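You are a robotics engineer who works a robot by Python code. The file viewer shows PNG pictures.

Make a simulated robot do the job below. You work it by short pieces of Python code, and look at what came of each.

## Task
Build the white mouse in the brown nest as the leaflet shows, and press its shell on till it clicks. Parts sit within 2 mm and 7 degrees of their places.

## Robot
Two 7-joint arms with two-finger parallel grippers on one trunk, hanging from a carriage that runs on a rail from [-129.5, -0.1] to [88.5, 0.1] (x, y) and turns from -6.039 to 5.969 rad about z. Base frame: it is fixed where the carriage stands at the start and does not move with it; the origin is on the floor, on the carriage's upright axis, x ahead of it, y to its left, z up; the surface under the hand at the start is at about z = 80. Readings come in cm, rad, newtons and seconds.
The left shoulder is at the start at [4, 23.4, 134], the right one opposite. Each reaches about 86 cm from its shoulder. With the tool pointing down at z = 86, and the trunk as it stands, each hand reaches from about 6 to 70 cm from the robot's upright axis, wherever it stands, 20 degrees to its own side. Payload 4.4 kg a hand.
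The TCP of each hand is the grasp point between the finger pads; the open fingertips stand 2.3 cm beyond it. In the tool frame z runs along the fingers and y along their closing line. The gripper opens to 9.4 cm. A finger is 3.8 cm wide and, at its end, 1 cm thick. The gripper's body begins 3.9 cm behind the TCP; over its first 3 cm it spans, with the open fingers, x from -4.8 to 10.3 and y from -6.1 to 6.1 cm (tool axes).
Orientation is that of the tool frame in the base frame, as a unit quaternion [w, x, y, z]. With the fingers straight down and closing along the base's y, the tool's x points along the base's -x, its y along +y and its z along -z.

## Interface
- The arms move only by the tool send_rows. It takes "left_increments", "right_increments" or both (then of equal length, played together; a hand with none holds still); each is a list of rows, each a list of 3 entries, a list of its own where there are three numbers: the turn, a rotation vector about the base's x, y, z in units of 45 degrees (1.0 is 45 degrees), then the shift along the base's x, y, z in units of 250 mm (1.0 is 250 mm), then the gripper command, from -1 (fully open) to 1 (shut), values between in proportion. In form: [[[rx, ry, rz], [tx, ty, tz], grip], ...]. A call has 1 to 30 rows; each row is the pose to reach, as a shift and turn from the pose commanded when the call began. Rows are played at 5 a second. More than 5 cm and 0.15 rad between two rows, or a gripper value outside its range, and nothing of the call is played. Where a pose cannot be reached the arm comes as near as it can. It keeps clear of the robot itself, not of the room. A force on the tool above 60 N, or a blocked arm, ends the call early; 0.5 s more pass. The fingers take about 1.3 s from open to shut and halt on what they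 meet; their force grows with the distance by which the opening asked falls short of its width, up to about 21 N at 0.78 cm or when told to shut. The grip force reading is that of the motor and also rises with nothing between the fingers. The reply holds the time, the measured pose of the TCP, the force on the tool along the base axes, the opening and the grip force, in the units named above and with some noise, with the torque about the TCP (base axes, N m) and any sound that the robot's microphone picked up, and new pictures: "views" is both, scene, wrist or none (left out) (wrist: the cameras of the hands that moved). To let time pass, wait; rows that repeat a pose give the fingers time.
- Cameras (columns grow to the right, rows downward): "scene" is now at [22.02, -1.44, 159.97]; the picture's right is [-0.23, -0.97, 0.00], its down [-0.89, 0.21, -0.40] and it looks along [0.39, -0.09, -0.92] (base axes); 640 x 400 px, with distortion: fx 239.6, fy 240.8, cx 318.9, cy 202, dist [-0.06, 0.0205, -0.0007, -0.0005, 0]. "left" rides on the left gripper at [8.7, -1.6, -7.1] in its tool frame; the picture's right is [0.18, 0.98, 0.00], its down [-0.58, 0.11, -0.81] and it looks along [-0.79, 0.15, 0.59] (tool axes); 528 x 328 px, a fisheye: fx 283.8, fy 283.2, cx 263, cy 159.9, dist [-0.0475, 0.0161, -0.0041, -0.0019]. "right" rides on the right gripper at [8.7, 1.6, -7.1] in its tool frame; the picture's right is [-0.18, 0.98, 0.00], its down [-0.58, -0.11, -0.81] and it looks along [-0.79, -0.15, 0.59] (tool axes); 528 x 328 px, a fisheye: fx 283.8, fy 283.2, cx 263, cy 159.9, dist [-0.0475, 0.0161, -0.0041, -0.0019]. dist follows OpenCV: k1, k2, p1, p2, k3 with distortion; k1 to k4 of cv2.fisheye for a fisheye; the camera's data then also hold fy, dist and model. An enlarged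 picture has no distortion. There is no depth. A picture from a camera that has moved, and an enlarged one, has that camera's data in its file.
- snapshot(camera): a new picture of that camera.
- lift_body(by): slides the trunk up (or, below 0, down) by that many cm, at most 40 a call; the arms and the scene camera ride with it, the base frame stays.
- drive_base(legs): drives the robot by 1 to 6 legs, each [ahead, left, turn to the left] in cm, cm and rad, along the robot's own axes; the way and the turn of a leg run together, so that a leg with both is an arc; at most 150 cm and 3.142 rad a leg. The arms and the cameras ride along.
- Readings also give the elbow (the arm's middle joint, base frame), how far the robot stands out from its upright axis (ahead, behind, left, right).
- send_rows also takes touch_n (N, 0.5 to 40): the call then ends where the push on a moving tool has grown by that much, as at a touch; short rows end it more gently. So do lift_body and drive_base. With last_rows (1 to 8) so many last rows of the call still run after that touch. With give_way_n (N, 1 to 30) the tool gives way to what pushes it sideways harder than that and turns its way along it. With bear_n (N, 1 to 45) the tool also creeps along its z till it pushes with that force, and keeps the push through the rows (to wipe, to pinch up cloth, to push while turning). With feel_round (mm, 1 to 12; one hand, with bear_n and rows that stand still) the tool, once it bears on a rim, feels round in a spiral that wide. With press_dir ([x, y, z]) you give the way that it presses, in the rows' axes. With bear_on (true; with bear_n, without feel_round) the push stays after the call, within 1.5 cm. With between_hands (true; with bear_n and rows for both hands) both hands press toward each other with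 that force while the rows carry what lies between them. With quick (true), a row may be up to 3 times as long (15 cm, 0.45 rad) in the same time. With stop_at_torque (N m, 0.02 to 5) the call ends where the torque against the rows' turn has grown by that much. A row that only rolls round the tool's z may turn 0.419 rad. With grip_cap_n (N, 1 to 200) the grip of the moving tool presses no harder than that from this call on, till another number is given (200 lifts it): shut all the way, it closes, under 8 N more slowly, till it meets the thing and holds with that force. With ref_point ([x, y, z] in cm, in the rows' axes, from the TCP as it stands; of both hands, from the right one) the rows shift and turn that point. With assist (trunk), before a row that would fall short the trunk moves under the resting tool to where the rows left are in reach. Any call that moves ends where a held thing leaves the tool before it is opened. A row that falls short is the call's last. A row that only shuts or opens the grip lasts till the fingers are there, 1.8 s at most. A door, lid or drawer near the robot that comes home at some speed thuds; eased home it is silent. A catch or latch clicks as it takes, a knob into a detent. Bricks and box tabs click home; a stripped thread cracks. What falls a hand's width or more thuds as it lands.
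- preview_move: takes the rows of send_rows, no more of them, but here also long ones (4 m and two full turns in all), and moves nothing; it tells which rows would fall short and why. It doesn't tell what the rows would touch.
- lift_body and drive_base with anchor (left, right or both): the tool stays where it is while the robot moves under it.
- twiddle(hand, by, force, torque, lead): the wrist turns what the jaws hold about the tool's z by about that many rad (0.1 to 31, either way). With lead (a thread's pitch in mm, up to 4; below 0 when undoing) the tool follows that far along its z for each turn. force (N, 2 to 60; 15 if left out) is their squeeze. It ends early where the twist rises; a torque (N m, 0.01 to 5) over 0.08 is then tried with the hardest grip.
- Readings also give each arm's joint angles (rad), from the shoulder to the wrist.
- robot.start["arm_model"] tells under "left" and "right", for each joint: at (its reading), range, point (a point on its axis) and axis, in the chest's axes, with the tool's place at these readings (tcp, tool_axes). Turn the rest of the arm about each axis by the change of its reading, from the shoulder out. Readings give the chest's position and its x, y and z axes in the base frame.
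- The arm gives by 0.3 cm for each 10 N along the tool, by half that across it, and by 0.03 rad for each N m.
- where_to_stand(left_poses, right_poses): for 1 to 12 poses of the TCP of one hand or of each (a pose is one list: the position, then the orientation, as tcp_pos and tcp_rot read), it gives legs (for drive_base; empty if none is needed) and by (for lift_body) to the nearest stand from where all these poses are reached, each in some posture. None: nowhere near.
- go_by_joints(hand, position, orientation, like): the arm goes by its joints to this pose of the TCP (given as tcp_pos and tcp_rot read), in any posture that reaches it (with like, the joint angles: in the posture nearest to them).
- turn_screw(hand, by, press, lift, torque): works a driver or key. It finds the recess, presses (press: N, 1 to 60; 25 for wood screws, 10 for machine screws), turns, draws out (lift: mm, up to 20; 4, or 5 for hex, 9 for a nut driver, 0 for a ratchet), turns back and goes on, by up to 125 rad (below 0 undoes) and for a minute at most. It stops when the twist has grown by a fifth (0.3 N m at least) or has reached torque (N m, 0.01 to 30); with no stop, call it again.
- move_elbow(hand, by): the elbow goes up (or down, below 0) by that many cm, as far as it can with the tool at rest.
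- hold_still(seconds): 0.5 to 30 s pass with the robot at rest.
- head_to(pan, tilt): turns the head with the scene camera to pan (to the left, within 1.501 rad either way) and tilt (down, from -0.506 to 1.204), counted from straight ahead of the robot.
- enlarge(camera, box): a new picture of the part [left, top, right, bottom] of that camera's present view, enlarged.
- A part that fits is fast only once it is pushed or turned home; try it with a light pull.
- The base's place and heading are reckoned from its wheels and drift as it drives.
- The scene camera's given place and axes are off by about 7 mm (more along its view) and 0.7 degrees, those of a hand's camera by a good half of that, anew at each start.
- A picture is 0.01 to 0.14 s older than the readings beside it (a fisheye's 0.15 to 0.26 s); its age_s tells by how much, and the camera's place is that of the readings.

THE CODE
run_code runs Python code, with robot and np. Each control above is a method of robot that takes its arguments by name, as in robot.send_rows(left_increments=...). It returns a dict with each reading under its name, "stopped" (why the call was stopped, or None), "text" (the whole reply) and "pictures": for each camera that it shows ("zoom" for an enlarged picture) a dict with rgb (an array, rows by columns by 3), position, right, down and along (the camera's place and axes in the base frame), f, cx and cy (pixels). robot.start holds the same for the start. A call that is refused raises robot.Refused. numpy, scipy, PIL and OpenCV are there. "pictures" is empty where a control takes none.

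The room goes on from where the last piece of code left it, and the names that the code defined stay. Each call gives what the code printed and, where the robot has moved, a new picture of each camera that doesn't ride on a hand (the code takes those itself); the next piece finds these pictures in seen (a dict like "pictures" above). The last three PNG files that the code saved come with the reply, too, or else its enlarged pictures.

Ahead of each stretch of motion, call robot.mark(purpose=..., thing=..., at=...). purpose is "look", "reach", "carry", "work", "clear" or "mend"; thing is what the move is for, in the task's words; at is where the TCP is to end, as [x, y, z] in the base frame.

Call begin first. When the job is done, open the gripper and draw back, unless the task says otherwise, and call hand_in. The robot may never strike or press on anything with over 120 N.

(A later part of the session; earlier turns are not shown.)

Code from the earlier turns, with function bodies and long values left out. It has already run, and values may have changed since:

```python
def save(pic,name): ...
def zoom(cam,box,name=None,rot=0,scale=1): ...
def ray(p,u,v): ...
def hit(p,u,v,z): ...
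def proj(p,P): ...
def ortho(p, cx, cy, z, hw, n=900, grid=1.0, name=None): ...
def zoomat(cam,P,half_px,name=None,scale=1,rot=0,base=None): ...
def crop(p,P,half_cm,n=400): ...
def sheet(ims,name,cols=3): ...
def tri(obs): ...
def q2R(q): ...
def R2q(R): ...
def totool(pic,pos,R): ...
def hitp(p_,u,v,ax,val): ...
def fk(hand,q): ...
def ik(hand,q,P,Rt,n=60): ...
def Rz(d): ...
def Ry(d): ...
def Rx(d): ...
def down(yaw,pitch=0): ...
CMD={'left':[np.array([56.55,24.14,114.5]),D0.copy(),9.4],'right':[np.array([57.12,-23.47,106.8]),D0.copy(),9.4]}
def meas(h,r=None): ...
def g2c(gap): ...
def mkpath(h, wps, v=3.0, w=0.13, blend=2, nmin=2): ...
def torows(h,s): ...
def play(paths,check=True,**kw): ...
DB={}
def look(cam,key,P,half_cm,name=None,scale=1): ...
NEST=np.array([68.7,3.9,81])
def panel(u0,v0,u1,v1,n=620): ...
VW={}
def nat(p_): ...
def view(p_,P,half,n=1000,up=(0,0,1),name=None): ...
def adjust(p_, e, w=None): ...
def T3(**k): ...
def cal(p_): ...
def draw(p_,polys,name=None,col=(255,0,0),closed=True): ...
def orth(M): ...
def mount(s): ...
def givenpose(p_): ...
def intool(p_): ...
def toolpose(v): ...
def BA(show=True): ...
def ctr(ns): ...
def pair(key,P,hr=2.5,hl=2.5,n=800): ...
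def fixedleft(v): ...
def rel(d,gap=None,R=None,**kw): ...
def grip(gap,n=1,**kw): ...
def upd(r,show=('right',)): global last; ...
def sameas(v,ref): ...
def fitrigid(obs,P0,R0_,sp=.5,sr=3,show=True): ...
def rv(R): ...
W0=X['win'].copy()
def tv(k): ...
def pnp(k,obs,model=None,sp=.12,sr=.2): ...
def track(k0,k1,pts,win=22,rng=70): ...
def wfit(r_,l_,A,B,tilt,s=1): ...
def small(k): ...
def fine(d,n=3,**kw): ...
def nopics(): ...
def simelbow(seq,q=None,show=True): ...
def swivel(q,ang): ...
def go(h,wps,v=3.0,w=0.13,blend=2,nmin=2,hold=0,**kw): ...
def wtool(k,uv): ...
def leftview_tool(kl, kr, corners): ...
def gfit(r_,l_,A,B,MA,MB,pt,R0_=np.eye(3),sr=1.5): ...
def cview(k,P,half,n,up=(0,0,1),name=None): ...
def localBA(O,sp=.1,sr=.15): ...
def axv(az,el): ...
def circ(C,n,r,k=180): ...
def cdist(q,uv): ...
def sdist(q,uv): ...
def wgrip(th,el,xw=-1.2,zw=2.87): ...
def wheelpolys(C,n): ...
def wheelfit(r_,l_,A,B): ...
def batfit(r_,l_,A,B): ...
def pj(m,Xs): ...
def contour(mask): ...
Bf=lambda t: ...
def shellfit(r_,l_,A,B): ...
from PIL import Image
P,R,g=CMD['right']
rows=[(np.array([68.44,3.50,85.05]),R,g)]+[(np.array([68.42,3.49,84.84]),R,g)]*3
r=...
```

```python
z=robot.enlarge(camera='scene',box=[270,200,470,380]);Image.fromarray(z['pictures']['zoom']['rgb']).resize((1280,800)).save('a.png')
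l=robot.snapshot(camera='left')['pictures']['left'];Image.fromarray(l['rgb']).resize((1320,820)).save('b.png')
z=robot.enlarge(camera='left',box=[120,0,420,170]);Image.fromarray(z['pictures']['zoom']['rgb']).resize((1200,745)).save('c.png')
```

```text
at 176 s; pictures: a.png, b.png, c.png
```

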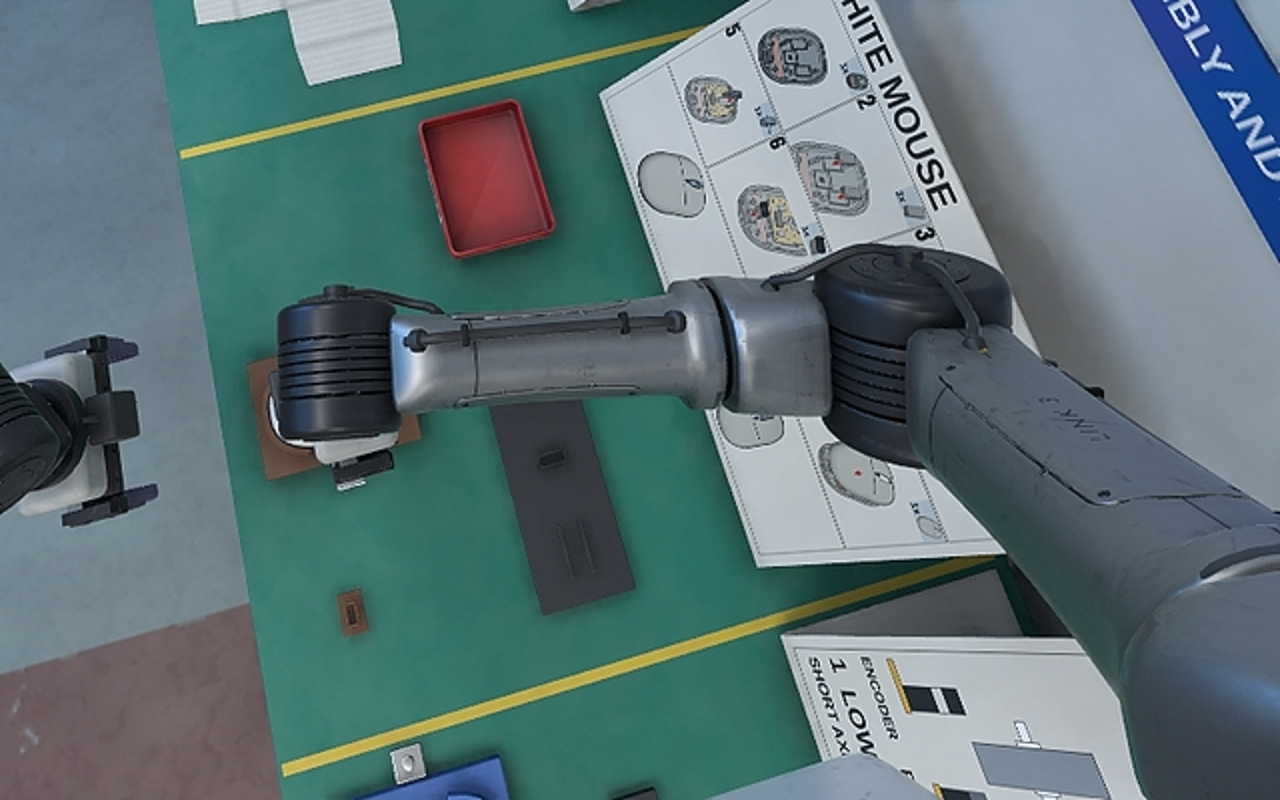

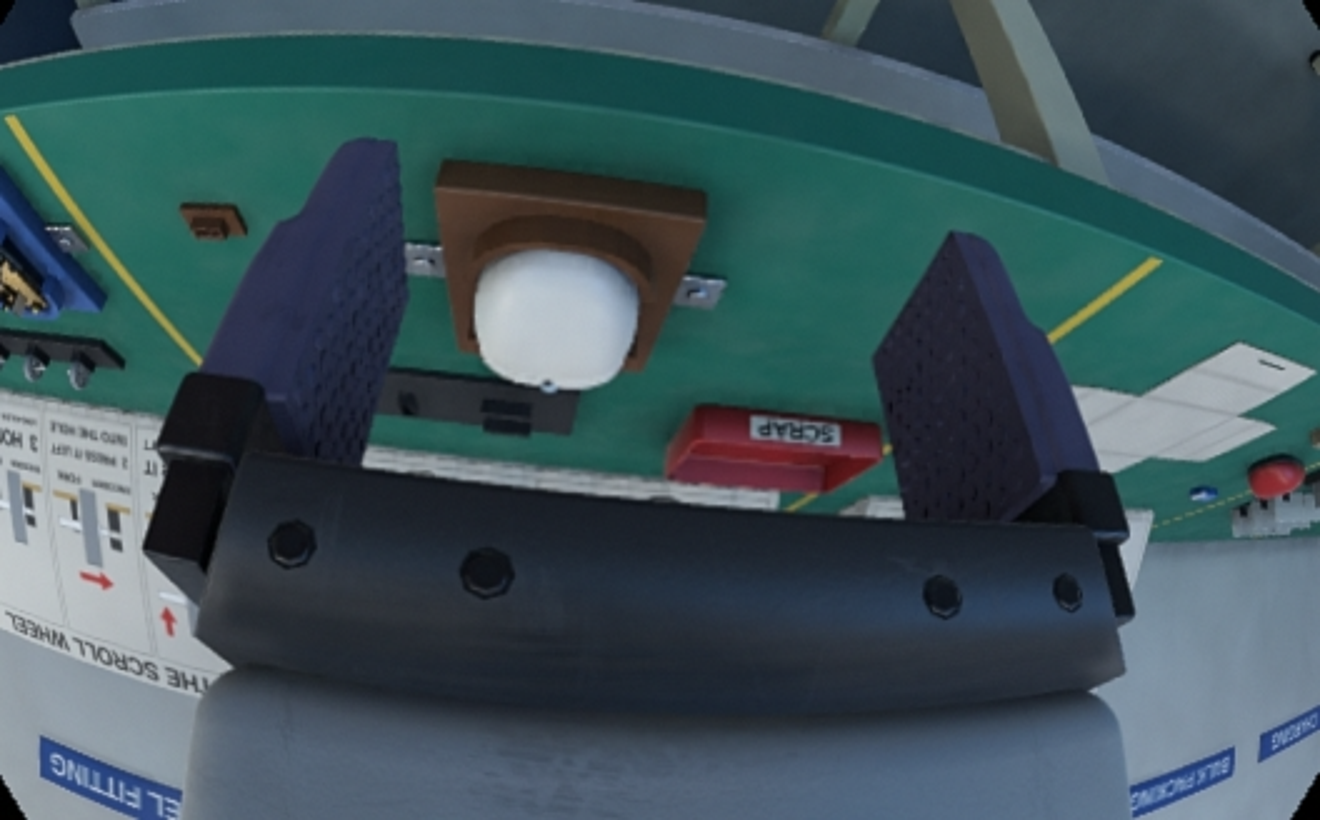

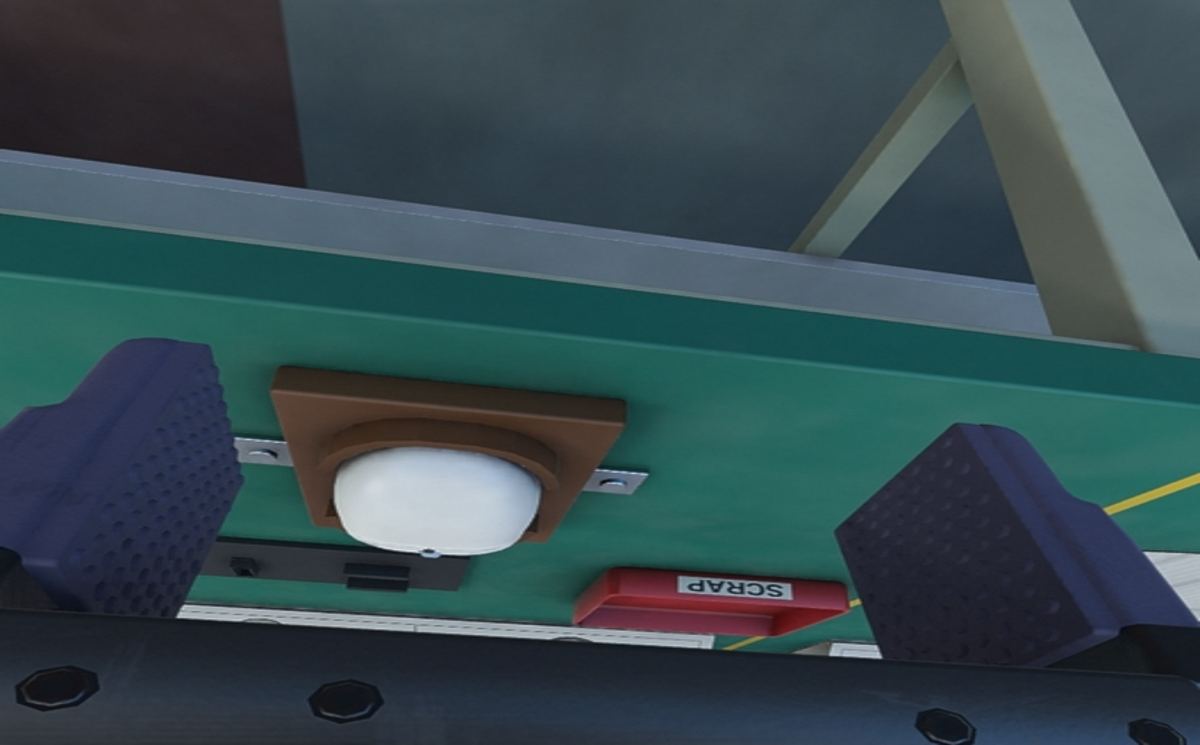

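Request:
hand_in()

```text
Handed in.
```

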